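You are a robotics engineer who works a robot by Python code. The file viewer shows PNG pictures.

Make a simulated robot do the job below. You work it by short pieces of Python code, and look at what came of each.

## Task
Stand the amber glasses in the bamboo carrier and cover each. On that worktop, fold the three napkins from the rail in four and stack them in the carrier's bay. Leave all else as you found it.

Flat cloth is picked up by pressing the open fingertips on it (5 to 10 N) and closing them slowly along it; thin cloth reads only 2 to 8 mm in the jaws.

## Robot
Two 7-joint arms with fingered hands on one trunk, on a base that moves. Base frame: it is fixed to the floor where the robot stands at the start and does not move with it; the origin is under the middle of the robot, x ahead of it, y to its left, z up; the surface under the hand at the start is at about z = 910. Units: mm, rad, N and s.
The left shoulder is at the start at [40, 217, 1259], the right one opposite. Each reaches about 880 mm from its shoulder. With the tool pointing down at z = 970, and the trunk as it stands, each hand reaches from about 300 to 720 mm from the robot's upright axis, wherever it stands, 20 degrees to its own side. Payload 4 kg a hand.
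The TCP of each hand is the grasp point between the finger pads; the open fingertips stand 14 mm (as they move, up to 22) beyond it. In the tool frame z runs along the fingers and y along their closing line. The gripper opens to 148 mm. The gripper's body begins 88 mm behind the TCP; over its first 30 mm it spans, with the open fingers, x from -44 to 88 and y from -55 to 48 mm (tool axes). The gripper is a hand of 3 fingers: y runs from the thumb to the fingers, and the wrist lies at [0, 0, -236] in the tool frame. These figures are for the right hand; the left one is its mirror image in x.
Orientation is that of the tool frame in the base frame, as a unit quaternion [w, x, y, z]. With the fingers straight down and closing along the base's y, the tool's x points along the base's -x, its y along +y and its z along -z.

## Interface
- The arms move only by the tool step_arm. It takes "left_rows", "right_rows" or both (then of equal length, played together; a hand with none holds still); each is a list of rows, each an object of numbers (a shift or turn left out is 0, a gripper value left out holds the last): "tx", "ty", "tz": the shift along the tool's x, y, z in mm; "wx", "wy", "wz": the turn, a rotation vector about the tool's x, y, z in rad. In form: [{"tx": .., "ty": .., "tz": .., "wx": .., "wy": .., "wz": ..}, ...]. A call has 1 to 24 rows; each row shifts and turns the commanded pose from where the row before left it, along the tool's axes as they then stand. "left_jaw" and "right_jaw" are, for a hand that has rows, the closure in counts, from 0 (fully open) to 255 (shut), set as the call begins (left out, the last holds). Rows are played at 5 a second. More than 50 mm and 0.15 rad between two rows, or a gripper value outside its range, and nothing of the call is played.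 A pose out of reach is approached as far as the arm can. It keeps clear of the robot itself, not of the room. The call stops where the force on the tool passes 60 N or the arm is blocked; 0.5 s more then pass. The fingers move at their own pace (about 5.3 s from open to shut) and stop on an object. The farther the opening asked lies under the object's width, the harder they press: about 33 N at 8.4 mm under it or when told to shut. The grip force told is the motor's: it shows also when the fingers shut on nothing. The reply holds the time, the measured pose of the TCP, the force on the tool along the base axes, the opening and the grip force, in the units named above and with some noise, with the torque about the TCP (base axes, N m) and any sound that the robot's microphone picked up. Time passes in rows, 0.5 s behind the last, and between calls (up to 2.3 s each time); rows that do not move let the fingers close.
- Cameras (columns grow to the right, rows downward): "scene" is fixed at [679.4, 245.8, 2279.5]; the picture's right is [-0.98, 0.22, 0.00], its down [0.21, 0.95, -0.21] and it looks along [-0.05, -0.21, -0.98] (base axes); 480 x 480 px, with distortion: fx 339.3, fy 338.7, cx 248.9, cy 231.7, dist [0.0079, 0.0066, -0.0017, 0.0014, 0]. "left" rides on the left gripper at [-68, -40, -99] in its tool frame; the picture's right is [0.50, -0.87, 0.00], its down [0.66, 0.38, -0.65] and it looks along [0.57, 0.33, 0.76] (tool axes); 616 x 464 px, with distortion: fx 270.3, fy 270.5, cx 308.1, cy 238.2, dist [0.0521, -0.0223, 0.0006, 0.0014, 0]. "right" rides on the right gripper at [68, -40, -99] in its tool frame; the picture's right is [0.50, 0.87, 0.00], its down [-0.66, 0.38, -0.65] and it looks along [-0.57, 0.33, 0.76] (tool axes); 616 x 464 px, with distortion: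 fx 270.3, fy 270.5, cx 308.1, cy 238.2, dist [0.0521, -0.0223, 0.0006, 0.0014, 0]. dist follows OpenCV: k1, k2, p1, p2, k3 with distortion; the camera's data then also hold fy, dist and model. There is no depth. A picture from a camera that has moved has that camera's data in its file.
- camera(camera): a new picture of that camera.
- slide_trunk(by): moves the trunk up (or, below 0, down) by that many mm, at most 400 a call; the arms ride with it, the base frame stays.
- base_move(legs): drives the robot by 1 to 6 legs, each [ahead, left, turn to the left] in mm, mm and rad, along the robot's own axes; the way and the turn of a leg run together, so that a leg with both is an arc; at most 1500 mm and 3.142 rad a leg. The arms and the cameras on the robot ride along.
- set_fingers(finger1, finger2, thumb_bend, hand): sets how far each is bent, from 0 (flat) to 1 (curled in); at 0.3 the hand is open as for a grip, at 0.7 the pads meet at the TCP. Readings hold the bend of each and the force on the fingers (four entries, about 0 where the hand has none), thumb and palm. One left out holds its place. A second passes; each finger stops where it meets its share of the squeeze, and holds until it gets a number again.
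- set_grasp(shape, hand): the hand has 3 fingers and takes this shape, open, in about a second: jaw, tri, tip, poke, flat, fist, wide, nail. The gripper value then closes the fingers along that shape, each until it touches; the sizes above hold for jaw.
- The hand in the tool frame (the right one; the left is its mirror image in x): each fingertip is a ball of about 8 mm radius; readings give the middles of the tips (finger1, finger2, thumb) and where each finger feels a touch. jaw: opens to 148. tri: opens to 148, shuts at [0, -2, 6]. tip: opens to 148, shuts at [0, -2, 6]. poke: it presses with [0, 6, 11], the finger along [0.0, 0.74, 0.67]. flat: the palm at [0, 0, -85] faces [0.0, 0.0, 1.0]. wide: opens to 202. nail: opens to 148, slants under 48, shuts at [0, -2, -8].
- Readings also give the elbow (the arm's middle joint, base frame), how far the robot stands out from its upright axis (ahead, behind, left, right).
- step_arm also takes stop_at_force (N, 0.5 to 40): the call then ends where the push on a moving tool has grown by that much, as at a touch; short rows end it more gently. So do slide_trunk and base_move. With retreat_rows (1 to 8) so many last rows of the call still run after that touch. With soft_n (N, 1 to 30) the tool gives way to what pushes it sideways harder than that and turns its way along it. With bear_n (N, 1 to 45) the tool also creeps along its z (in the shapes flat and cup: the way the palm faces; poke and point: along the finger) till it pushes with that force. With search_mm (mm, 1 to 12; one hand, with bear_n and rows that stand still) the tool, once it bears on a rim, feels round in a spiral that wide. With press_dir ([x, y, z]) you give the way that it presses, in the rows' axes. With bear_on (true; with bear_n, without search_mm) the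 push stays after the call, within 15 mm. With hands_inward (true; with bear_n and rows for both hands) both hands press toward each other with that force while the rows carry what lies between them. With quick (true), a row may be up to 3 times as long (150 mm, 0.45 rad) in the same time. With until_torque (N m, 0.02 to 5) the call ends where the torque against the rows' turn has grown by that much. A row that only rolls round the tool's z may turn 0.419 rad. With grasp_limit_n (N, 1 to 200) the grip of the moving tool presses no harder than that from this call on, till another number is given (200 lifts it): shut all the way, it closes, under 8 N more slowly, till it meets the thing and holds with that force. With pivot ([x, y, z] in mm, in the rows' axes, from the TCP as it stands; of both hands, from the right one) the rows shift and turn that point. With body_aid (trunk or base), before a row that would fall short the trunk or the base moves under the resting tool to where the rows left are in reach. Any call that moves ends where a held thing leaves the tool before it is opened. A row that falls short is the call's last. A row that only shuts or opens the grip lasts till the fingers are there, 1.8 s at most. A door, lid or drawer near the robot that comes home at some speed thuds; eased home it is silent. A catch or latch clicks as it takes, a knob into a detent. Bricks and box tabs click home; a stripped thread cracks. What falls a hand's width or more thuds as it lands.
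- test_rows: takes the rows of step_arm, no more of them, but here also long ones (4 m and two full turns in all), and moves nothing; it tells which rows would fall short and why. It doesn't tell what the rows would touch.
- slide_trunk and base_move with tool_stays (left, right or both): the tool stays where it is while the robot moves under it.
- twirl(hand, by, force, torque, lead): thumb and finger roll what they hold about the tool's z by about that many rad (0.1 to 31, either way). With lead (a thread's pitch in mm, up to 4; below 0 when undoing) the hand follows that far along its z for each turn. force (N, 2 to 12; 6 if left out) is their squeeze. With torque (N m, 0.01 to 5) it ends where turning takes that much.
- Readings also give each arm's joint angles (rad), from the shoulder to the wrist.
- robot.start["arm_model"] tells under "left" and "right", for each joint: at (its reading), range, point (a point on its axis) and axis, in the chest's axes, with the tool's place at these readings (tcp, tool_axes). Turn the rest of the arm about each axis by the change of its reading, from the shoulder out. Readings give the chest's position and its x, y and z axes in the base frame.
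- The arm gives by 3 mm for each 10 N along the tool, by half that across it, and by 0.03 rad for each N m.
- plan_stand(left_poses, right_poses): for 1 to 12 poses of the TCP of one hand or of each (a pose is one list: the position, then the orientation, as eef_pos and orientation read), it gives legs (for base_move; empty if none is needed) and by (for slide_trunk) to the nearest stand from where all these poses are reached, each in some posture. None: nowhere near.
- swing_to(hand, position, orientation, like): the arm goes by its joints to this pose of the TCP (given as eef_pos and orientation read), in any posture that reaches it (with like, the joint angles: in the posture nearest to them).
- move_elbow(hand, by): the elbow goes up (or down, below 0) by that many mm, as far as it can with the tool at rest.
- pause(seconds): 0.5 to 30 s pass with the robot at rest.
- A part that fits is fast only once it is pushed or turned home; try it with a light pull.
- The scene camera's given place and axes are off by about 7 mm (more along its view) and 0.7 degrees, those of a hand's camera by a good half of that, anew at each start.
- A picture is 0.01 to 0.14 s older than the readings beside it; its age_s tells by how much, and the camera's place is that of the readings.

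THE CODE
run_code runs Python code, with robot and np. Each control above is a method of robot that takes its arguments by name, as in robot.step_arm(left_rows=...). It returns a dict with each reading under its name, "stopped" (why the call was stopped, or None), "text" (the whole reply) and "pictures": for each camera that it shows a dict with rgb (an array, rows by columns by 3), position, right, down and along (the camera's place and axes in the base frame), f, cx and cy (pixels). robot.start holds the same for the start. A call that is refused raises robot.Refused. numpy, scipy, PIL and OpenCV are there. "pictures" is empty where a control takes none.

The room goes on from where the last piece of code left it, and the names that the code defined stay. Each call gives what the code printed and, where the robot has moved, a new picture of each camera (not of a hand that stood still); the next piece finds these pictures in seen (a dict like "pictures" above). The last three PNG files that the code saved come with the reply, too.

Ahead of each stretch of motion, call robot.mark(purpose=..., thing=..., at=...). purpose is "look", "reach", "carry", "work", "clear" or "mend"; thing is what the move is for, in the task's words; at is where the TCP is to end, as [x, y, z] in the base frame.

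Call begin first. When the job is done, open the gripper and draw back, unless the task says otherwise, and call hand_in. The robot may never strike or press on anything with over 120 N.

Request:
begin()

```text
The code runs in /workdir/runs/start0.
clock: 0.0
left_eef_pos: [312.9, 24.0, 1407.3]
left_orientation: [-0.001, 0.0, 1.0, 0.0]
left_force: [0.0, 0.0, 0.0]
left_moment: [0.0, 0.0, 0.0]
left_gripper_width: 148.0
left_finger_force: 0.0
left_shape: jaw
left_bend: [0.3, 0.3, 0.3]
left_finger forces: [0.0, 0.1, 0.0, 0.1, 0.0, 0.0]
left_fingertips: [[-71.0, 41.5, 6.2], [70.6, 40.6, 5.8], [-0.1, -82.1, 6.3]]
left_joint angles: [2.482, 0.262, -1.491, 1.541, -1.541, 2.346, -0.99]
left_elbow: [259.0, 282.0, 1546.0]
right_eef_pos: [295.7, -244.7, 1404.4]
right_orientation: [-0.001, 0.001, 1.0, 0.001]
right_force: [0.0, 0.0, 0.0]
right_moment: [0.0, 0.0, 0.0]
right_gripper_width: 148.0
right_finger_force: 0.0
right_shape: jaw
right_bend: [0.3, 0.3, 0.3]
right_finger forces: [0.0, 0.0, 0.0, 0.0, 0.1, 0.0]
right_fingertips: [[71.2, 41.0, 6.4], [-70.9, 40.9, 5.7], [0.1, -82.5, 5.7]]
right_joint angles: [-0.333, 2.379, 1.201, 1.772, -1.587, 2.482, 1.616]
right_elbow: [143.0, -449.0, 1523.0]
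trunk travel left (down, up): [-429.0, 77.0]
robot x, y, heading: [-0.3, 1.8, -0.002]
stands out: [410.0, 280.0, 340.0, 530.0]
chest position: [3.9, -1.3, 1258.5]
chest axes: [[1.0, 0.0, -0.0031], [0.0, 1.0, 0.001], [0.0031, -0.001, 1.0]]
at 0 s; pictures: scene, right, left
```

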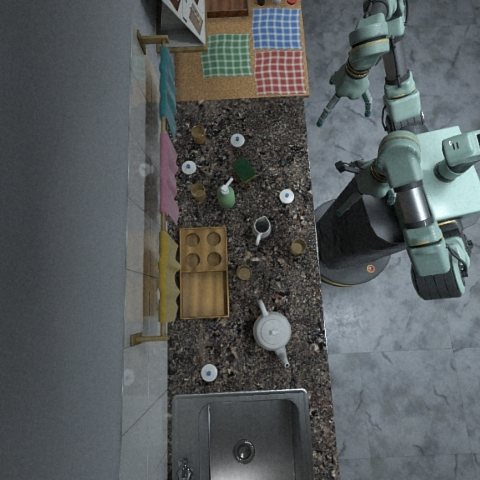

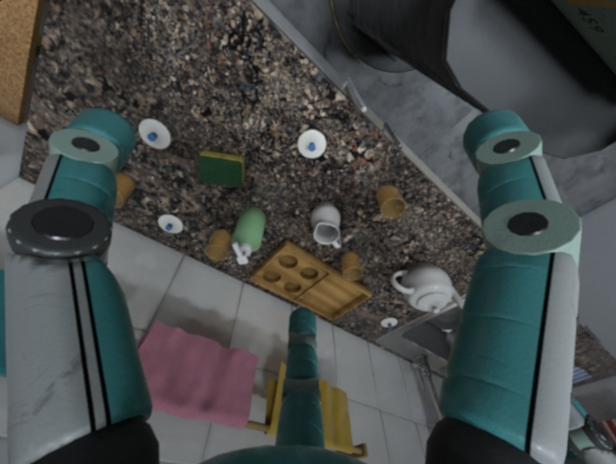

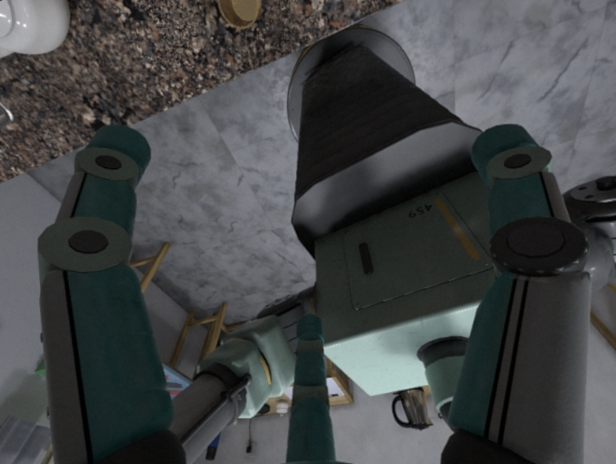

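```python
import cv2, json, os
from PIL import Image
print(robot.start.keys())
for k,v in robot.start['pictures'].items():
    print(k,{a:(b if a!='rgb' else b.shape) for a,b in v.items()})
print(robot.start['arm_model'])
print(os.getcwd(), os.listdir('.'))
P0=robot.start['pictures']
def crop(p,box,s,name):
    im=Image.fromarray(p['rgb']).crop(box)
    im=im.resize((int(im.width*s),int(im.height*s)),Image.BICUBIC)
    im.save(name)
crop(P0['scene'],(120,0,340,220),5,'a.png')
crop(P0['scene'],(120,200,340,420),5,'b.png')
crop(P0['right'],(100,80,480,464),3,'c.png')
```

```text
dict_keys(['stopped', 'text', 'clock', 'left_eef_pos', 'left_orientation', 'left_force', 'left_moment', 'left_gripper_width', 'left_finger_force', 'left_shape', 'left_bend', 'left_finger forces', 'left_fingertips', 'left_joint angles', 'left_elbow', 'right_eef_pos', 'right_orientation', 'right_force', 'right_moment', 'right_gripper_width', 'right_finger_force', 'right_shape', 'right_bend', 'right_finger forces', 'right_fingertips', 'right_joint angles', 'right_elbow', 'trunk travel left (down, up)', 'robot x, y, heading', 'stands out', 'chest position', 'chest axes', 'pictures', 'arm_model'])
scene {'position': array([ 679.4,  245.8, 2279.5]), 'right': array([-0.9763,  0.2164,  0.    ]), 'down': array([ 0.2114,  0.9538, -0.2136]), 'along': array([-0.0462, -0.2085, -0.9769]), 'f': 339.3, 'cx': 248.9, 'cy': 231.7, 'fy': 338.7, 'dist': array([ 0.0079,  0.0066, -0.0017,  0.0014,  0.    ]), 'model': 'radial', 'age_s': 0.088, 'rgb': (480, 480, 3)}
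right {'position': array([ 227.5, -284.8, 1503.2]), 'right': array([-0.4979,  0.8672,  0.0026]), 'down': array([0.6574, 0.3754, 0.6534]), 'along': array([ 0.5656,  0.3271, -0.757 ]), 'f': 270.3, 'cx': 308.1, 'cy': 238.2, 'fy': 270.5, 'dist': array([ 0.0521, -0.0223,  0.0006,  0.0014,  0.    ]), 'model': 'radial', 'age_s': 0.1, 'rgb': (464, 616, 3)}
left {'position': array([ 381.1,  -14.9, 1505.7]), 'right': array([-5.007e-01, -8.656e-01,  3.000e-04]), 'down': array([-0.6542,  0.3786,  0.6547]), 'along': array([-0.5669,  0.3277, -0.7559]), 'f': 270.3, 'cx': 308.1, 'cy': 238.2, 'fy': 270.5, 'dist': array([ 0.0521, -0.0223,  0.0006,  0.0014,  0.    ]), 'model': 'radial', 'age_s': 0.106, 'rgb': (464, 616, 3)}
{'left': {'at': [2.48116, 0.26215, -1.48999, 1.54182, -1.54147, 2.3459, -0.98908], 'range': [[-1.15192, 2.96706], [-0.40143, 2.56563], [-2.56563, 2.56563], [0.03491, 2.51327], [-2.86234, 2.86234], [-2.86234, 2.86234], [-3.00197, 3.00197]], 'point': [[36.1, 147.7, 0.8], [36.1, 217.9, 0.7], [100.7, 246.3, 84.5], [254.4, 283.8, 287.5], [281.9, 207.6, 334.9], [302.8, 27.3, 387.2], [303.1, 27.3, 332.2]], 'axis': [[0.0, -1.0, 0.001], [-0.7917, 0.0006, 0.6109], [-0.5901, -0.2599, -0.7644], [0.8019, -0.0786, -0.5923], [-0.1108, 0.9545, -0.2768], [0.4731, 0.7244, 0.5014], [-0.0053, 0.0017, 1.0]], 'slides': [False, False, False, False, False, False, False], 'tcp': [304.1, 26.9, 151.5], 'tool_axes': [[-1.0, 0.0, -0.0053], [0.0, 1.0, -0.0017], [0.0053, -0.0017, -1.0]]}, 'right': {'at': [-0.33371, 2.37853, 1.20009, 1.77168, -1.58703, 2.48221, 1.61687], 'range': [[-1.15192, 2.96706], [-0.40143, 2.56563], [-2.56563, 2.56563], [0.03491, 2.51327], [-2.86234, 2.86234], [-2.86234, 2.86234], [-3.00197, 3.00197]], 'point': [[36.1, -145.1, 1.1], [36.1, -215.3, 1.2], [61.8, -290.9, 76.1], [138.3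, -447.2, 265.8], [192.4, -392.5, 319.6], [285.7, -241.7, 384.7], [286.0, -241.7, 329.7]], 'axis': [[0.0, -1.0, 0.001], [-0.9459, 0.0003, 0.3246], [0.2346, -0.6904, 0.6843], [-0.8004, 0.2623, 0.5391], [0.4938, 0.7983, 0.3447], [-0.036, 0.8649, -0.5006], [0.0049, -0.0003, -1.0]], 'slides': [False, False, False, False, False, False, False], 'tcp': [286.9, -241.8, 149.0], 'tool_axes': [[-1.0, 0.0015, -0.0049], [0.0015, 1.0, -0.0003], [0.0049, -0.0003, -1.0]]}}
/workdir/runs/start0 ['now.json', '.link', '.new', '.mark', '.shown', 'printed.txt', 'pics']
at 0 s; pictures: a.png, b.png, c.png
```

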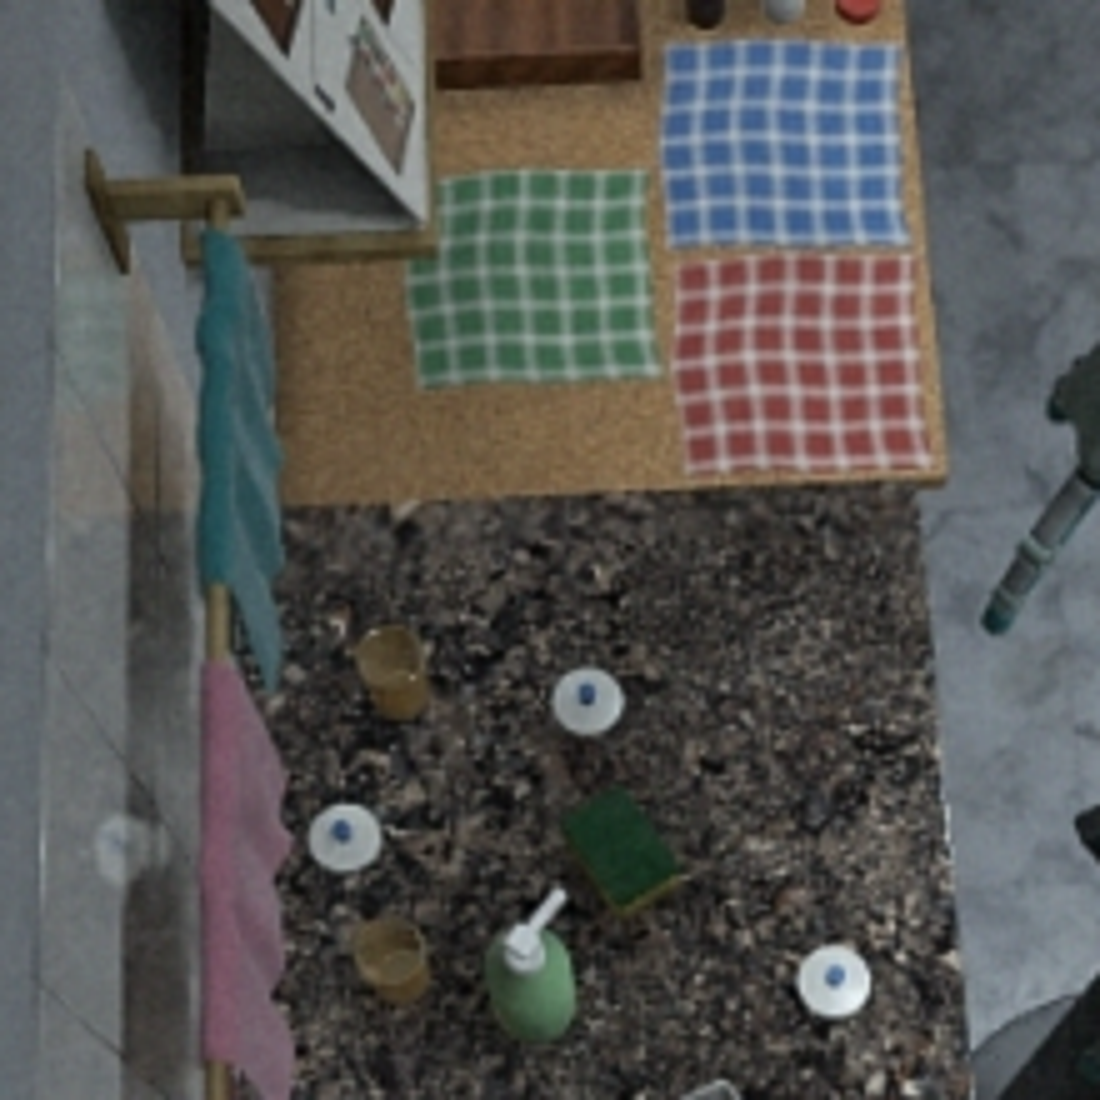

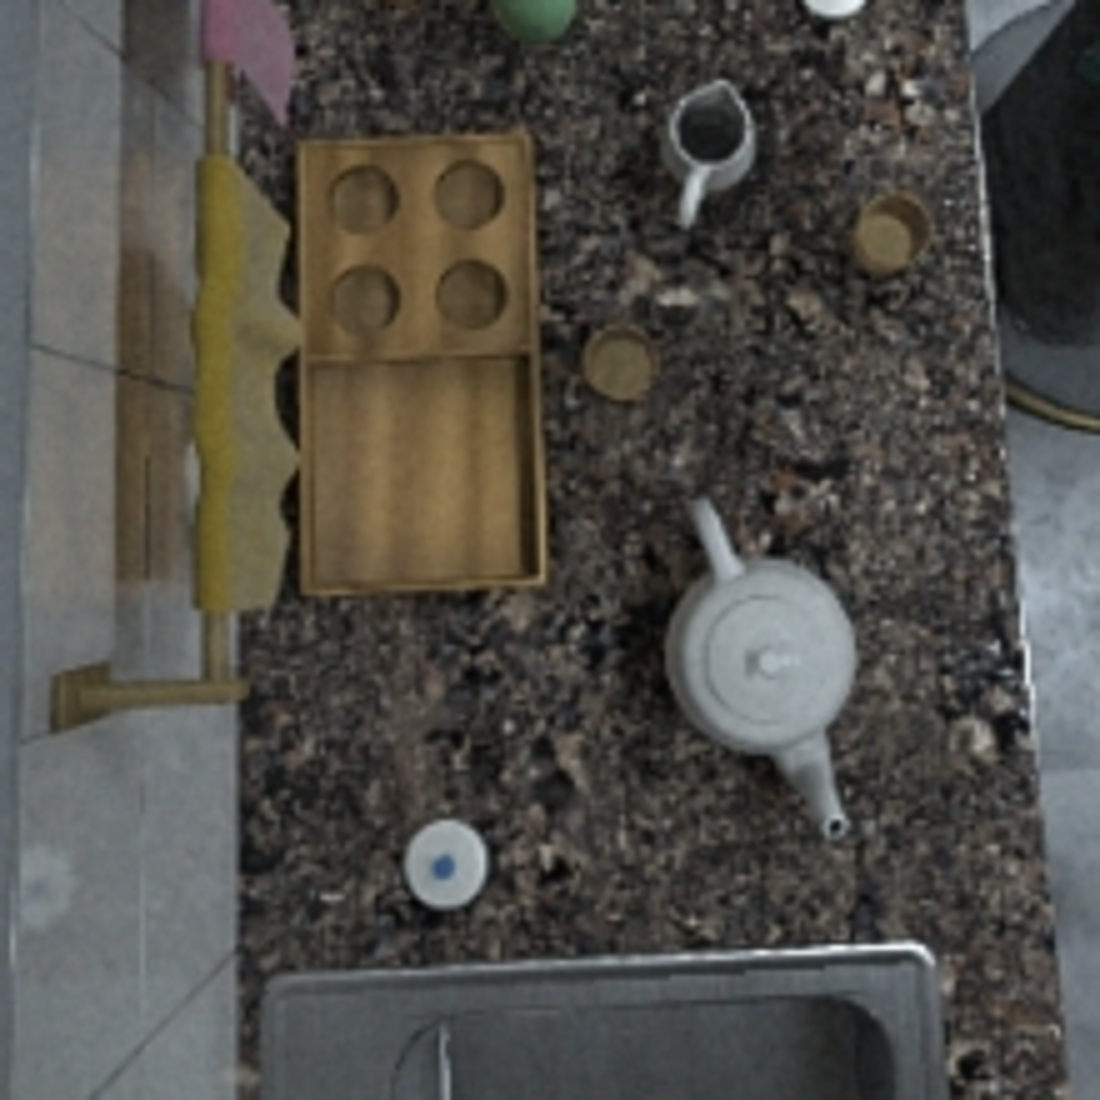

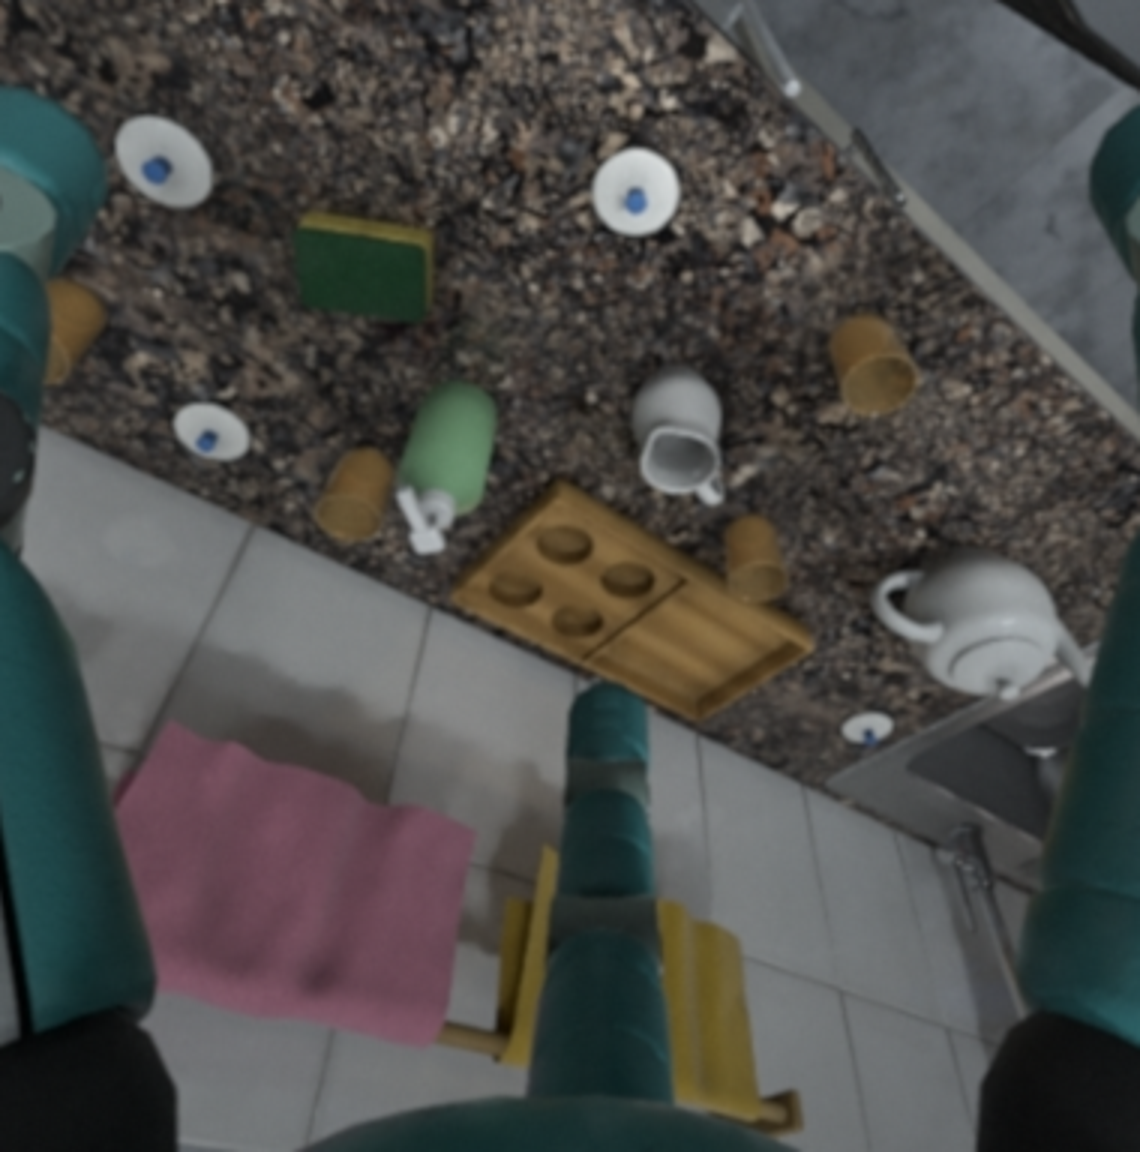

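```python
from scipy.spatial.transform import Rotation as Rot
from scipy.optimize import least_squares
np.set_printoptions(precision=1,suppress=True,linewidth=160)
def K_(p): return np.array([[p['f'],0,p['cx']],[0,p['fy'],p['cy']],[0,0,1.]])
def Rc(p):
    M=np.array([p['right'],p['down'],p['along']],float)
    U,S,Vt=np.linalg.svd(M); return U@Vt
def ray(p,uv):
    n=cv2.undistortPoints(np.array(uv,float).reshape(-1,1,2),K_(p),np.array(p['dist'],float)).reshape(-1,2)
    d=np.c_[n,np.ones(len(n))]@Rc(p)
    d/=np.linalg.norm(d,axis=1)[:,None]
    return d[0] if np.ndim(uv)==1 else d
def onz(p,uv,z):
    d=ray(p,uv); o=np.array(p['position'],float)
    if d.ndim==1: return o+d*(z-o[2])/d[2]
    return o+d*((z-o[2])/d[:,2])[:,None]
def proj(p,X):
    X=np.array(X,float); one=X.ndim==1
    Xc=(X.reshape(-1,3)-p['position'])@Rc(p).T
    x=Xc[:,0]/Xc[:,2]; y=Xc[:,1]/Xc[:,2]
    k1,k2,p1,p2,k3=p['dist']; r2=x*x+y*y
    f=1+k1*r2+k2*r2*r2+k3*r2**3
    u=x*f+2*p1*x*y+p2*(r2+2*x*x); v=y*f+p1*(r2+2*y*y)+2*p2*x*y
    o=np.c_[u*p['f']+p['cx'],v*p['fy']+p['cy']]
    bad=(Xc[:,2]<=1)|(r2>3.5)
    o[bad]=-1e4
    return o[0] if one else o
def tri(obs):
    A=np.zeros((3,3));b=np.zeros(3)
    for p,uv in obs:
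        d=ray(p,uv);M=np.eye(3)-np.outer(d,d);A+=M;b+=M@p['position']
    X=np.linalg.solve(A,b)
    e=[np.linalg.norm((np.eye(3)-np.outer(ray(p,uv),ray(p,uv)))@(X-p['position'])) for p,uv in obs]
    return X,np.array(e)
def avg(cam,n=8):
    ims=[];
    for i in range(n):
        r=robot.camera(camera=cam); p=r['pictures'][cam]; ims.append(p['rgb'].astype(float))
    q=dict(p); q['rgb']=np.clip(np.mean(ims,0),0,255).astype(np.uint8); q['t']=r.get('clock'); return q
S0=avg('scene',8); print(S0['t'])
R0=avg('right',6); print(R0['t'])
L0=avg('left',3)
def gcrop(p,box,s,name,step=10,gain=1.0):
    im=np.clip(p['rgb'].astype(float)*gain,0,255).astype(np.uint8)
    x0,y0,x1,y1=box
    im=cv2.resize(im[y0:y1,x0:x1],None,fx=s,fy=s,interpolation=cv2.INTER_CUBIC)
    im=np.ascontiguousarray(im)
    for u in range((x0+step-1)//step*step,x1,step):
        X=int((u-x0+0.5)*s); cv2.line(im,(X,0),(X,8),(255,255,0),1); cv2.putText(im,str(u),(X-12,20),0,0.38,(255,255,0),1)
    for v in range((y0+step-1)//step*step,y1,step):
        Y=int((v-y0+0.5)*s); cv2.line(im,(0,Y),(8,Y),(255,255,0),1); cv2.putText(im,str(v),(10,Y+4),0,0.38,(255,255,0),1)
    Image.fromarray(im).save(name)
gcrop(S0,(150,110,320,280),6,'a.png',gain=1.4)
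gcrop(R0,(110,100,430,340),3.5,'b.png',step=20,gain=1.4)
gcrop(R0,(0,230,420,464),2.7,'c.png',step=20,gain=1.4)
```

```text
None
None
at 0 s; pictures: a.png, b.png, c.png
```

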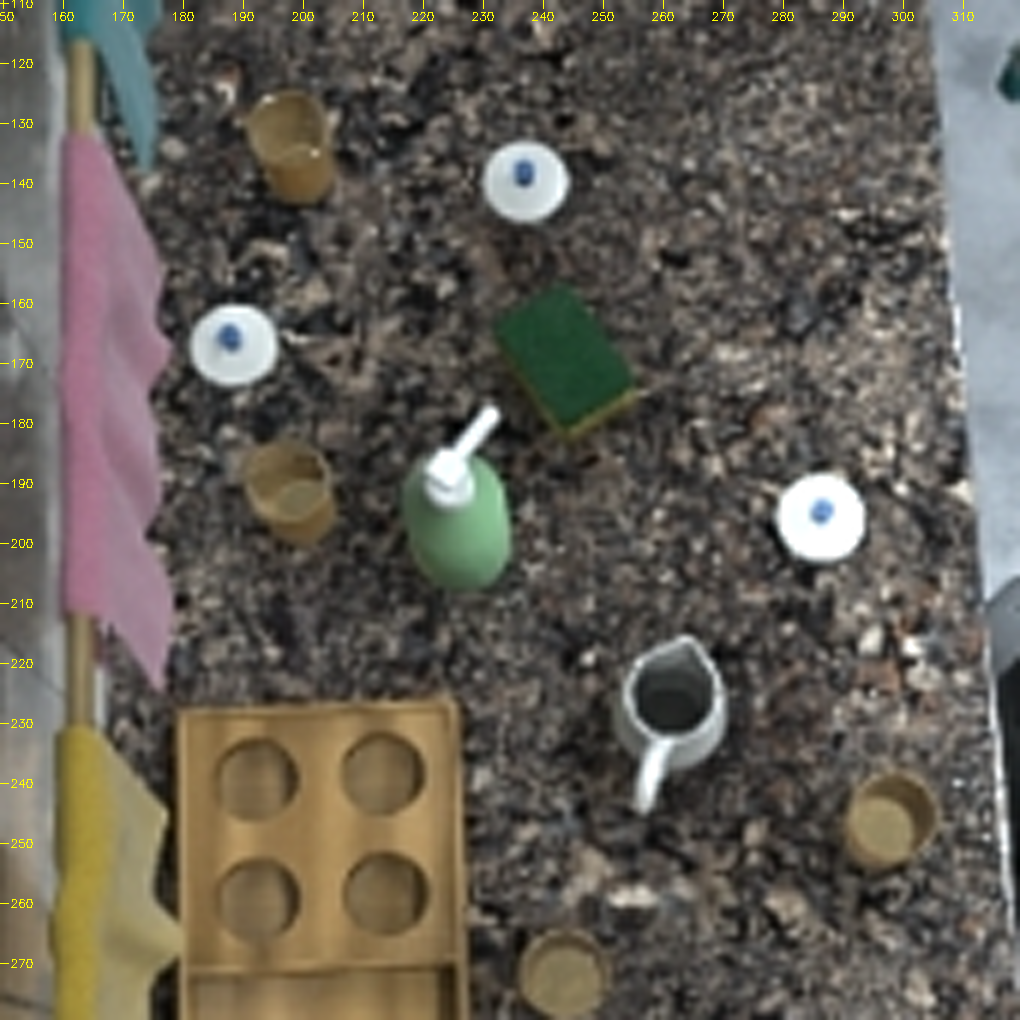

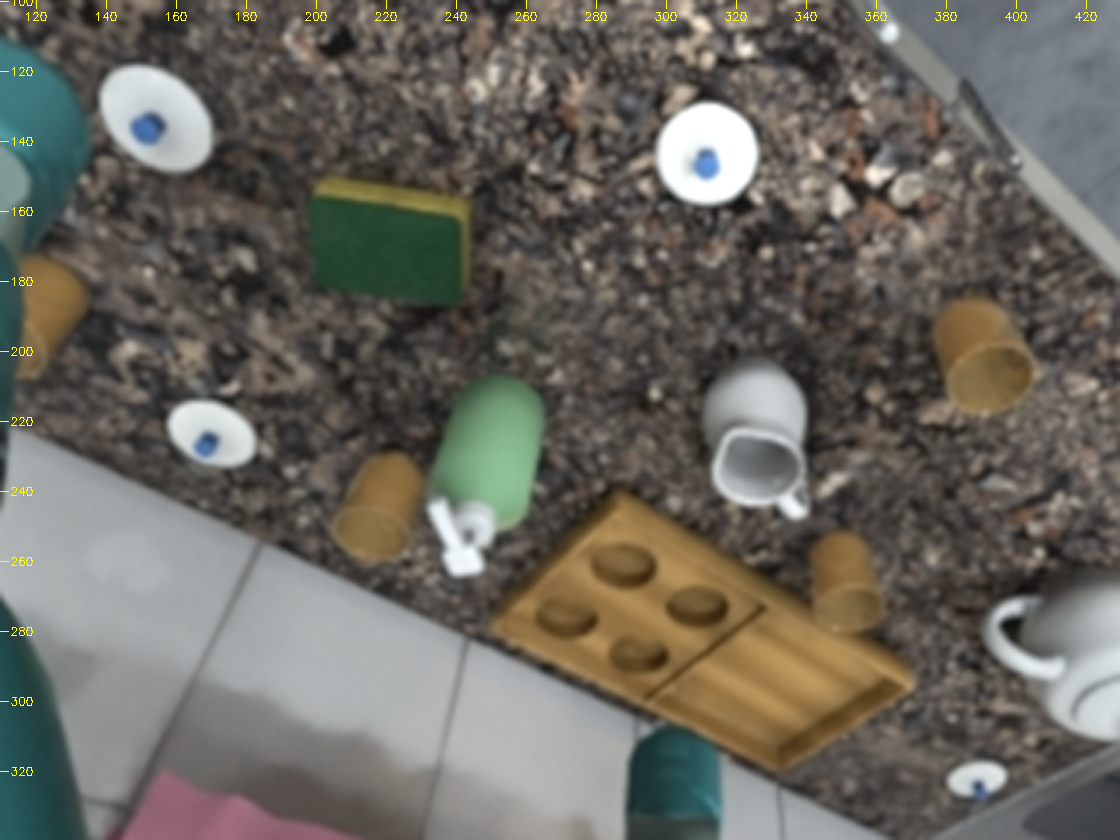

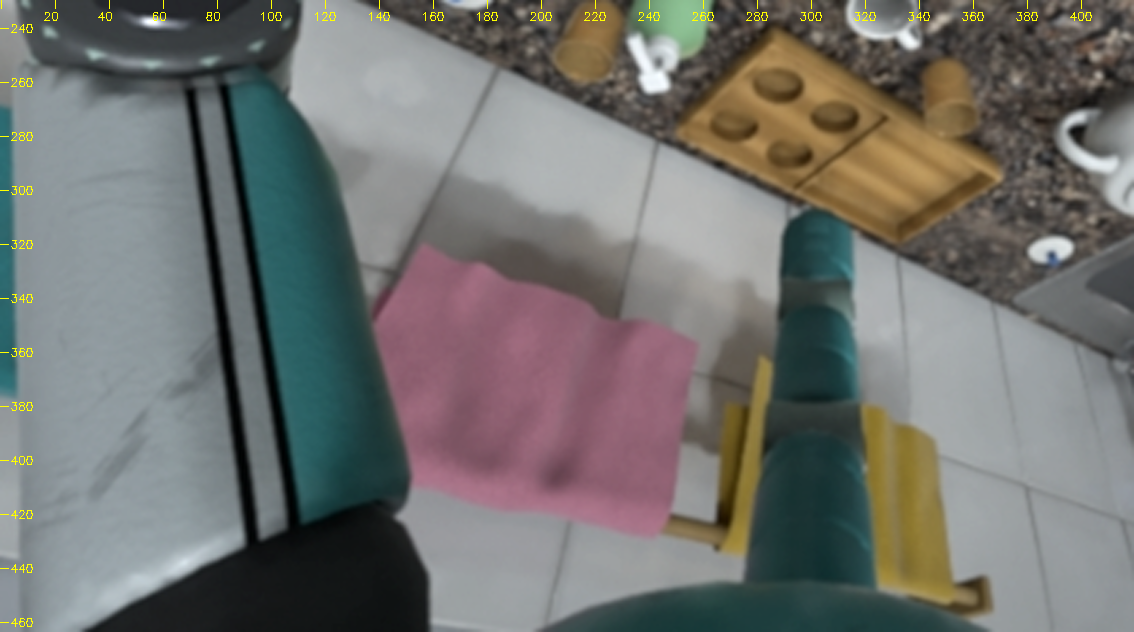

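```python
def sa(x,y): return (150+x/6-0.5,110+y/6-0.5)
def rb(x,y): return (110+x/3.5-0.5,100+y/3.5-0.5)
def rc(x,y): return (0+x/2.7-0.5,230+y/2.7-0.5)
def sb(x,y): return (120+x/5-0.5,200+y/5-0.5)
def s5(x,y): return (120+x/5-0.5,0+y/5-0.5)
LM={
'lidA':(sa(526,182),rb(156,118)),'knobA':(sa(524,171),rb(147,130)),
'lidB':(sa(234,345),rb(212,433)),'knobB':(sa(230,336),rb(206,445)),
'lidC':(sa(821,518),rb(708,153)),'knobC':(sa(822,510),rb(707,165)),
'lidD':(sb(446,864),rb(977,779)),
'w1':(sa(257,779),rb(566,617)),'w2':(sa(383,773),rb(623,565)),'w3':(sa(258,900),rb(638,654)),'w4':(sa(386,894),rb(696,606)),
'c1':(sa(178,710),rb(493,625)),'c2':(sa(457,700),rb(620,503)),'c3':(sb(546,584),rb(916,683)),'c4':(sb(302,594),rb(783,768)),
'g2top':(sa(287,483),rb(372,535)),'g3top':(sa(893,815),rb(989,379)),'g4top':(sa(564,975),rb(849,610)),
'pump':(sa(445,468),rb(464,562)),'nozzle':(sa(493,412),rb(436,506)),
'sp1':(sa(495,330),rb(316,283)),'sp2':(sa(563,283),rb(308,196)),'sp3':(sa(636,385),rb(462,219)),'sp4':(sa(565,432),rb(460,306)),
'pinkL':(sa(82,615),rc(668,523)),'pinkLb':(sa(160,690),rc(697,343)),'pinkRb':(sa(165,270),rc(425,243)),
'yelR':(sa(82,727),rc(722,538)),'yelL':(sb(213,611),rc(953,594)),'railend':(sb(214,690),rc(978,597)),'yelRb':(sa(168,812),rc(762,355)),
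}
for k,(a,b) in LM.items():
    X,e=tri([(S0,a),(R0,b)]); print(k,X,e)
print('counter front',[onz(S0,p,910) for p in [s5(918,492),s5(968,1050),sb(1062,1090)]])
print('counter back',[onz(S0,p,910) for p in [sb(238,650),sb(238,1090)]])
print('counter back R',[onz(R0,p,910) for p in [rb(10,432),rb(260,542),rb(468,640)]])
print('cork',[onz(S0,p,910) for p in [s5(918,488),s5(285,507)]])
```

```text
lidA [ 576.  -461.6  910.8] [1.1 1.1]
knobA [ 576.7 -460.7  927.6] [0.2 0.2]
lidB [ 807.1 -381.8  913. ] [1.3 1.3]
knobB [ 807.  -381.4  928. ] [0.6 0.6]
lidC [ 426.  -161.7  913.2] [1.7 1.7]
knobC [ 427.1 -162.1  930.3] [1.8 1.8]
lidD [881.6 452.3 916.8] [1. 1.]
w1 [846.5 -61.  933. ] [0.9 0.9]
w2 [762.6 -46.5 932.2] [0.6 0.6]
w3 [860.9  19.9 932.5] [1. 1.]
w4 [776.9  34.4 931.7] [0.9 0.9]
c1 [ 888.4 -116.6  935.3] [1.7 1.7]
c2 [702.  -83.1 932.4] [2.1 2.1]
c3 [763.5 268.4 936.2] [0.6 0.6]
c4 [947.5 235.8 937.1] [1.3 1.3]
g2top [ 784.1 -246.3  978.4] [1.2 1.2]
g3top [441.6  63.5 980. ] [0.8 0.8]
g4top [672.4 118.1 980.4] [0.2 0.2]
pump [ 677.6 -196.6 1074.8] [0.6 0.6]
nozzle [ 641.1 -227.8 1073.3] [0.3 0.3]
sp1 [ 623.3 -344.9  932.5] [2.2 2.2]
sp2 [ 567.8 -367.6  931.1] [0.2 0.2]
sp3 [ 533.8 -279.9  932.4] [0.9 0.9]
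sp4 [ 591.1 -257.3  935. ] [1. 1.]
pinkL [ 864.9  -67.6 1322. ] [3. 3.]
pinkLb [ 858.2  -64.2 1185.3] [0.4 0.4]
pinkRb [ 811.7 -308.5 1184.8] [1.4 1.4]
yelR [ 875.5  -15.  1321.6] [0.3 0.3]
yelL [ 918.5  238.2 1322.8] [2.4 2.4]
railend [ 927.4  277.5 1318.8] [0.1 0.1]
yelRb [ 866.4    3.7 1177.6] [0.7 0.7]
counter front [array([ 243. , -596.7,  910. ]), array([331.7, -81.3, 910. ]), array([468.9, 704.8, 910. ])]
counter back [array([1009.8,  265.6,  910. ]), array([1061.6,  574.3,  910. ])]
counter back R [array([ 886.3, -516.7,  910. ]), array([ 913., -323.,  910.]), array([ 948.4, -120.3,  910. ])]
cork [array([ 242. , -600.6,  910. ]), array([ 802.6, -705.9,  910. ])]
at 0 s; pictures: none, as the robot has not moved
```

```python
ANG=np.radians(-9.9)
U=np.array([np.cos(ANG),np.sin(ANG),0]); V=np.array([-np.sin(ANG),np.cos(ANG),0]); Z=np.array([0,0,1.])
CM=np.array([U,V,Z])
def toC(X): return np.array(X,float)@CM.T
def toB(c): return np.array(c,float)@CM
def ortho(p,z,u0,u1,v0,v1,s,name=None,step=50,gain=1.4):
    # picture: up = +u (towards wall), left = +v
    W=int((v1-v0)*s);H=int((u1-u0)*s)
    vv,uu=np.meshgrid(v1-(np.arange(W)+.5)/s,u1-(np.arange(H)+.5)/s)
    X=toB(np.c_[uu.ravel(),vv.ravel(),np.full(uu.size,z)])
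    m=proj(p,X).astype(np.float32)
    im=cv2.remap(np.clip(p['rgb']*float(gain),0,255).astype(np.uint8),m[:,0].reshape(H,W),m[:,1].reshape(H,W),cv2.INTER_CUBIC)
    if step:
        ov=im.copy()
        for u in range(int(np.ceil(u0/step)*step),int(u1),step):
            y=int((u1-u)*s); cv2.line(ov,(0,y),(W,y),(255,255,0),1)
        for v in range(int(np.ceil(v0/step)*step),int(v1),step):
            x=int((v1-v)*s); cv2.line(ov,(x,0),(x,H),(255,255,0),1)
        im=cv2.addWeighted(im,.75,ov,.25,0)
        for u in range(int(np.ceil(u0/step)*step),int(u1),step):
            y=int((u1-u)*s); cv2.putText(im,str(u),(2,y-2),0,0.4,(255,255,0),1)
        for v in range(int(np.ceil(v0/step)*step),int(v1),step):
            x=int((v1-v)*s); cv2.putText(im,str(v),(x+2,12),0,0.4,(255,255,0),1)
    if name: Image.fromarray(im).save(name)
    return im
ortho(S0,910,250,1000,-750,800,0.9,'a.png')
gcrop(S0,(300,0,480,320),3.5,'b.png',step=20,gain=1.3)
for k,(a,b) in LM.items():
    X,e=tri([(S0,a),(R0,b)]); print(k,toC(X))
gcrop(L0,(0,0,616,464),2,'c.png',step=40,gain=1.3)
```

```text
lidA [ 646.8 -355.7  910.8]
knobA [ 647.3 -354.7  927.6]
lidB [ 860.8 -237.3  913. ]
knobB [ 860.6 -237.   928. ]
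lidC [447.5 -86.1 913.2]
knobC [448.6 -86.3 930.3]
lidD [790.7 597.2 916.8]
w1 [844.3  85.5 933. ]
w2 [759.2  85.3 932.2]
w3 [844.7 167.6 932.5]
w4 [759.5 167.4 931.7]
c1 [895.2  37.9 935.3]
c2 [705.8  38.8 932.4]
c3 [706.  395.7 936.2]
c4 [892.8 395.2 937.1]
g2top [ 814.8 -107.8  978.4]
g3top [424.2 138.5 980. ]
g4top [642.1 232.  980.4]
pump [ 701.3  -77.2 1074.8]
nozzle [ 670.8 -114.1 1073.3]
sp1 [ 673.3 -232.6  932.5]
sp2 [ 622.5 -264.5  931.1]
sp3 [ 574.  -183.9  932.4]
sp4 [ 626.5 -151.9  935. ]
pinkL [ 863.7   82.1 1322. ]
pinkLb [ 856.4   84.3 1185.3]
pinkRb [ 852.6 -164.4 1184.8]
yelR [ 865.   135.8 1321.6]
yelL [ 863.9  392.6 1322.8]
railend [ 865.9  432.8 1318.8]
yelRb [ 852.9  152.6 1177.6]
at 0 s; pictures: a.png, b.png, c.png
```

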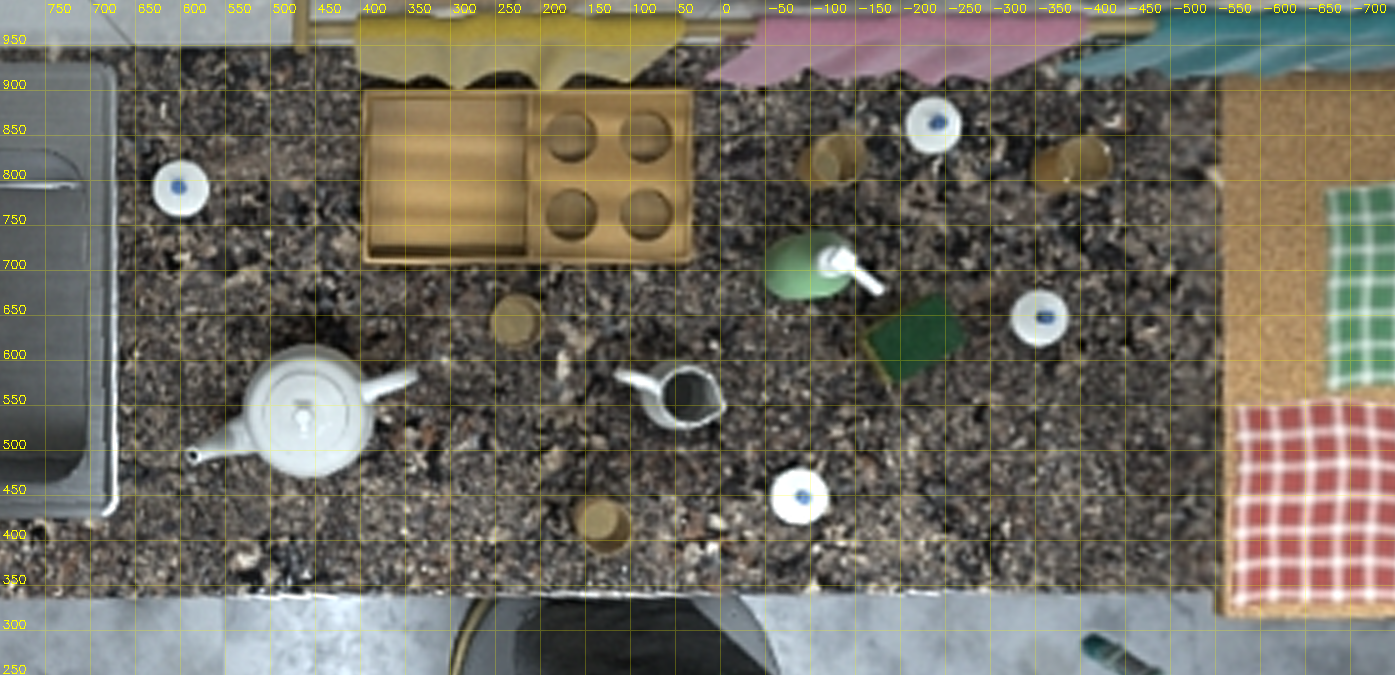

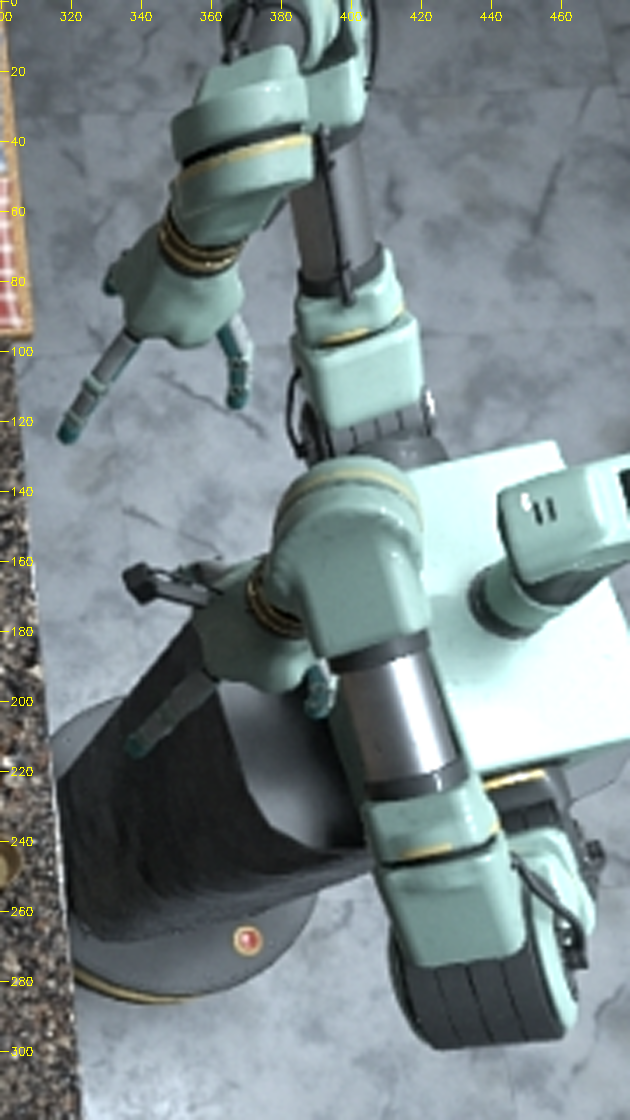

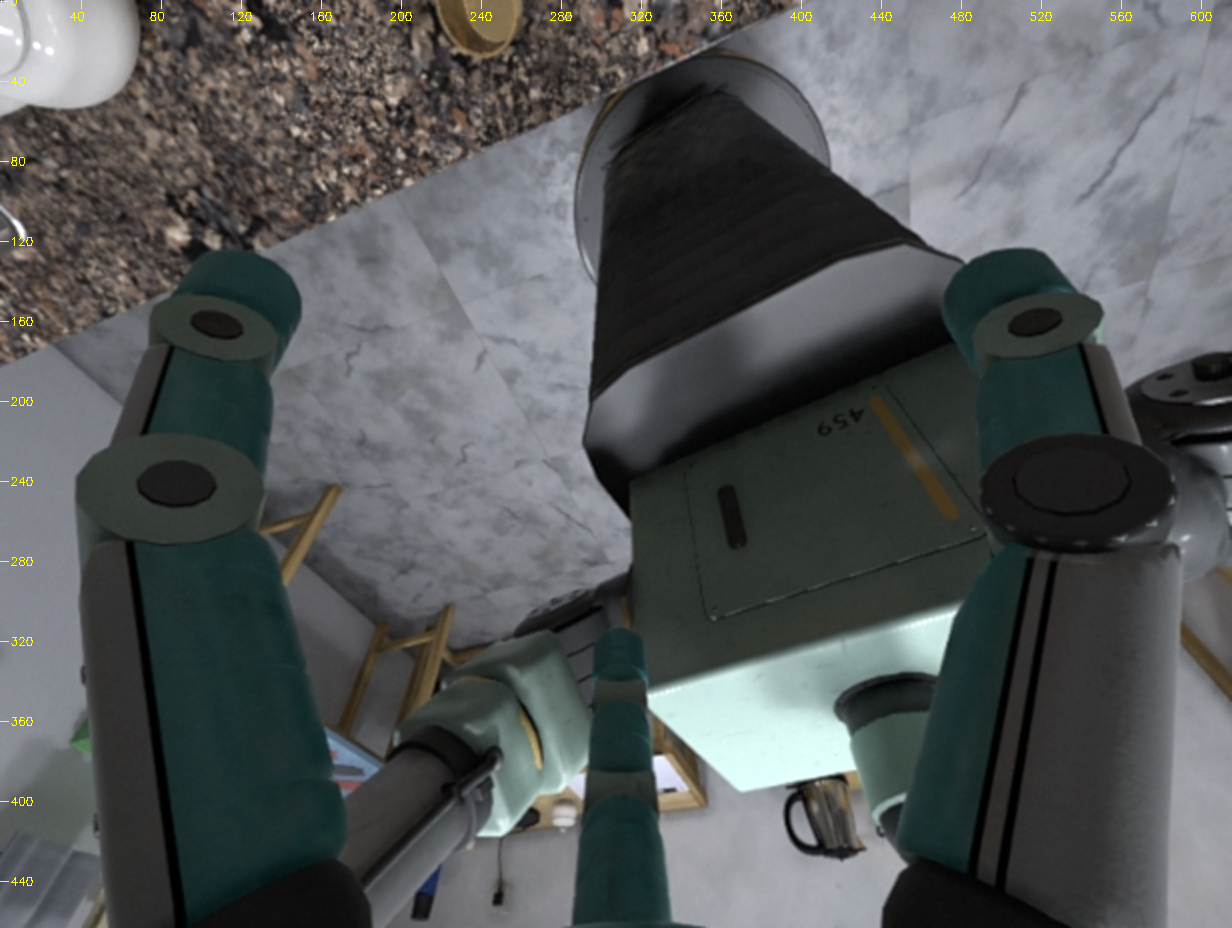

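```python
AM=robot.start['arm_model']
def rotv(a,t):
    a=np.array(a,float); a/=np.linalg.norm(a); Kx=np.array([[0,-a[2],a[1]],[a[2],0,-a[0]],[-a[1],a[0],0]])
    return np.eye(3)+np.sin(t)*Kx+(1-np.cos(t))*Kx@Kx
def fk(h,q,full=False):
    m=AM[h]; R=np.eye(3); t=np.zeros(3); pts=[];axs=[]
    for i in range(7):
        p=np.array(m['point'][i]); a=np.array(m['axis'][i]); a=a/np.linalg.norm(a)
        pts.append(R@p+t); axs.append(R@a)
        Ri=rotv(a,q[i]-m['at'][i]); t=R@(p-Ri@p)+t; R=R@Ri
    X=R@np.array(m['tcp'])+t; T=R@np.array(m['tool_axes']).T
    return (X,T,np.array(pts),np.array(axs)) if full else (X,T)
def q2R(q): return Rot.from_quat([q[1],q[2],q[3],q[0]]).as_matrix()
def R2q(R): x=Rot.from_matrix(R).as_quat(); return [float(x[3]),float(x[0]),float(x[1]),float(x[2])]
st=robot.start
for h in('left','right'):
    X,T,pts,axs=fk(h,st[h+'_joint angles'],True); C=np.array(st['chest axes']).T
    print(h,C@X+st['chest position'],st[h+'_eef_pos'],np.linalg.norm(pts[3]-pts[1]),np.linalg.norm(pts[5]-pts[3]))
    X,T,pts,axs=fk(h,np.zeros(7),True); print(X,pts); print(np.round(axs,2).tolist()); print(np.round(T,2).tolist())
import inspect
print([a for a in dir(robot) if not a.startswith('_')])
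def tool(dirv,roll_y):
    z=np.array(dirv,float); z/=np.linalg.norm(z); y=np.array(roll_y,float); y=y-z*(y@z); y/=np.linalg.norm(y); return np.c_[np.cross(y,z),y,z]
def tilted(tilt,az,yaz):
    # worktop axes; tool points down, leaning by tilt toward azimuth az; tool y has azimuth yaz before the lean
    R0_=tool([0,0,-1],[np.cos(np.radians(yaz)),np.sin(np.radians(yaz)),0])
    ax=np.cross([0,0,-1],[np.cos(np.radians(az)),np.sin(np.radians(az)),0])
    return CM.T@rotv(ax,np.radians(tilt))@R0_
poses=[list(toB(c))+R2q(tilted(20,az,az)) for c,az in [((812,-358,960),-20),((844,168,980),15),((861,-237,925),-10),((424,138,960),15)]]
print(robot.plan_stand(right_poses=[[float(x) for x in p] for p in poses])['text'])
```

```text
left [ 308.5   25.5 1409.3] [312.9, 24.0, 1407.3] 366.4040610603868 279.4188628277153
[  38.9  216.8 -877.9] [[  36.1  147.7    0.8]
 [  36.1  217.9    0.8]
 [  36.5  217.7 -108.8]
 [  67.4  217.4 -364.3]
 [  37.6  217.3 -453.3]
 [  38.1  217.2 -642.2]
 [  38.4  217.  -697.2]]
[[0.0, -1.0, 0.0], [1.0, -0.0, 0.0], [-0.0, 0.0, 1.0], [0.0, -1.0, 0.0], [-0.0, 0.0, 1.0], [-0.0, -0.87, 0.5], [-0.0, 0.0, 1.0]]
[[-0.0, 1.0, 0.0], [1.0, 0.0, -0.0], [-0.0, 0.0, -1.0]]
right [ 291.1 -243.  1406.6] [295.7, -244.7, 1404.4] 366.3817798179779 279.4534307474036
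[  38.7 -216.3 -877.5] [[  36.1 -145.1    1.1]
 [  36.1 -215.3    1.2]
 [  36.5 -215.4 -108.3]
 [  67.2 -215.7 -363.9]
 [  37.4 -215.8 -452.9]
 [  38.  -216.  -641.8]
 [  38.2 -216.1 -696.8]]
[[0.0, -1.0, 0.0], [-1.0, -0.0, -0.0], [0.0, -0.0, -1.0], [-0.0, -1.0, 0.0], [0.0, -0.0, -1.0], [0.0, -0.87, -0.5], [0.0, -0.0, -1.0]]
[[-0.0, 1.0, 0.0], [1.0, 0.0, -0.0], [-0.0, 0.0, -1.0]]
['Refused', 'start']
legs: [[75.0, 0.0, 0.0], [0.0, 0.0, 1.047]]
by: -300.0
at 0 s; pictures: scene
```

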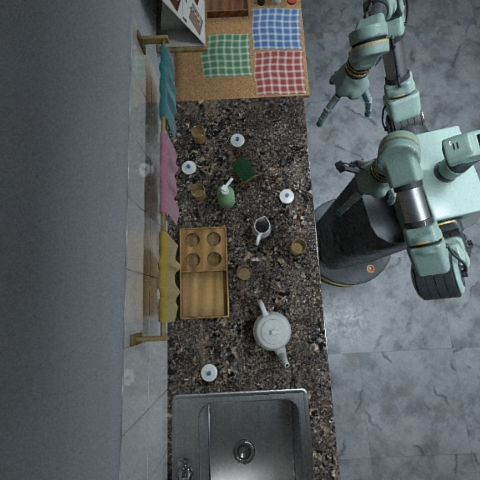

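```python
def chest(bu,bv,hd,z):
    # base place in worktop axes, heading (deg) from +u
    a=np.radians(hd)+ANG; Rz=rotv([0,0,1],a); return toB([bu,bv,0])+Rz@np.array([4,-1.3,0])+[0,0,z],Rz
def jac(h,q):
    X,T,pts,axs=fk(h,q,True)
    return X,T,np.r_[np.cross(axs,X-pts).T,axs.T*200],pts,axs
def swivel(h,pts):
    s,e,w=pts[1],pts[3],pts[5]; n=(w-s)/np.linalg.norm(w-s); d=np.array([0,0,-1.]); d=d-n*(d@n); d/=np.linalg.norm(d)
    o=np.cross(n,d)*(1 if h=='left' else -1); r=e-s
    return np.degrees(np.arctan2(r@o,r@d))   # 0 elbow down, 90 out, 180 up
def ik(h,ch,X,T,q0,sw=None,it=120):
    cp,cR=ch; Xl=cR.T@(np.array(X)-cp); Tl=cR.T@T; q=np.array(q0,float); rg=np.array(AM[h]['range'])
    for i in range(it):
        x,t,J,pts,axs=jac(h,q)
        e=np.r_[Xl-x,Rot.from_matrix(Tl@t.T).as_rotvec()*200]
        if sw is not None:
            s0=swivel(h,pts); g=np.zeros(7)
            for j in range(4):
                qq=q.copy(); qq[j]+=1e-4; g[j]=((swivel(h,fk(h,qq,True)[2])-s0+180)%360-180)/1e-4
            J=np.r_[J,g[None]*1.5]; e=np.r_[e,((sw-s0+180)%360-180)*1.5]
        if np.linalg.norm(e)<0.2: break
        dq=J.T@np.linalg.solve(J@J.T+np.eye(len(e))*40,e); m=np.abs(dq).max()
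        q=np.clip(q+dq*min(1,0.3/m),rg[:,0]+.02,rg[:,1]-.02)
    x,t,J,pts,axs=jac(h,q)
    err=np.linalg.norm(np.r_[Xl-x,Rot.from_matrix(Tl@t.T).as_rotvec()*200])
    return q,err,(pts@cR.T+cp),swivel(h,pts)
def f2(a): return '['+' '.join('%.2f'%x for x in a)+']'
rng=np.random.default_rng(0)
def iks(h,ch,X,T,sw,n=12):
    out=[]; rg=np.array(AM[h]['range'])
    for i in range(n):
        q0=rng.uniform(rg[:,0],rg[:,1]); q0[:4]=[0.9,0.5,0,1.0]
        q,e,p,s=ik(h,ch,X,T,q0,sw,60)
        if e<1 and abs(s-sw)<3 and not any(np.abs(q-o[0]).max()<0.1 for o in out): out.append((q,p))
    return out
ch=chest(25,60,48,1259)
print('shoulder',toC(ch[0]+ch[1]@np.array(AM['right']['point'][1])))
for nm,c,az in [('g1',(812,-358,960),-20),('w3',(844,168,985),15),('lidB',(861,-237,925),-10),('g3',(424,138,960),15)]:
    for sw in (45,90):
        for q,p in iks('right',ch,toB(c),tilted(20,az,az),sw,6): print(nm,sw,f2(q),toC(p[3]),toC(p[5]))
# base ring
for z in (100,150,200,250,300):
    pts=[onz(L0,p,z)[:2] for p in [(306,50),(294,72),(288,100),(293,133),(362,27),(390,38),(410,65)]]
    ps=[onz(S0,p,z)[:2] for p in [(322,277),(338,284),(356,284)]]
    print(z,np.linalg.norm(pts,axis=1),np.linalg.norm(ps,axis=1))
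gcrop(R0,(220,0,616,260),3,'a.png',step=20,gain=1.6)
```

```text
shoulder [ 212.8  -55.1 1260.2]
g1 45 [-0.17 1.14 0.87 0.98 1.29 -1.81 0.82] [ 465.5 -285.7 1129. ] [ 736.3 -330.4 1181.5]
g1 90 [-0.97 1.36 0.92 0.98 1.72 -1.35 0.85] [ 458.9 -322.7 1214.7] [ 736.3 -330.4 1181.5]
w3 45 [1.02 0.74 -0.48 1.02 1.29 -1.93 1.11] [ 557.2  -25.6 1138.9] [ 766.2  147.2 1206.5]
w3 90 [1.43 0.92 -1.50 1.02 1.71 -1.45 1.14] [ 577.8  -58.1 1229. ] [ 766.1  147.2 1206.5]
w3 90 [1.43 0.92 -1.50 1.02 -2.27 1.45 -2.84] [ 577.8  -58.2 1229.1] [ 766.1  147.1 1206.7]
lidB 45 [0.27 1.09 0.38 0.92 1.22 -1.70 0.77] [ 503.9 -224.5 1115.9] [ 781.6 -223.  1146.5]
lidB 90 [0.24 1.39 -0.32 0.92 1.68 -1.29 0.83] [ 508.9 -260.6 1194.6] [ 781.6 -223.  1146.5]
100 [256.8 259.6 273.6 305.5 253.4 267.2 291.9] [252.2 255.5 261.1]
150 [260.6 260.8 269.7 293.6 255.4 263.8 281. ] [261.8 261.1 260.4]
200 [264.4 262.4 266.5 282.4 257.6 261.  270.8] [271.5 267.2 260.7]
250 [268.2 264.2 263.9 272.  260.1 258.8 261.4] [281.3 273.9 261.9]
300 [272.2 266.3 261.9 262.4 262.8 257.2 252.8] [291.3 281.  264.1]
at 0 s; pictures: a.png
```

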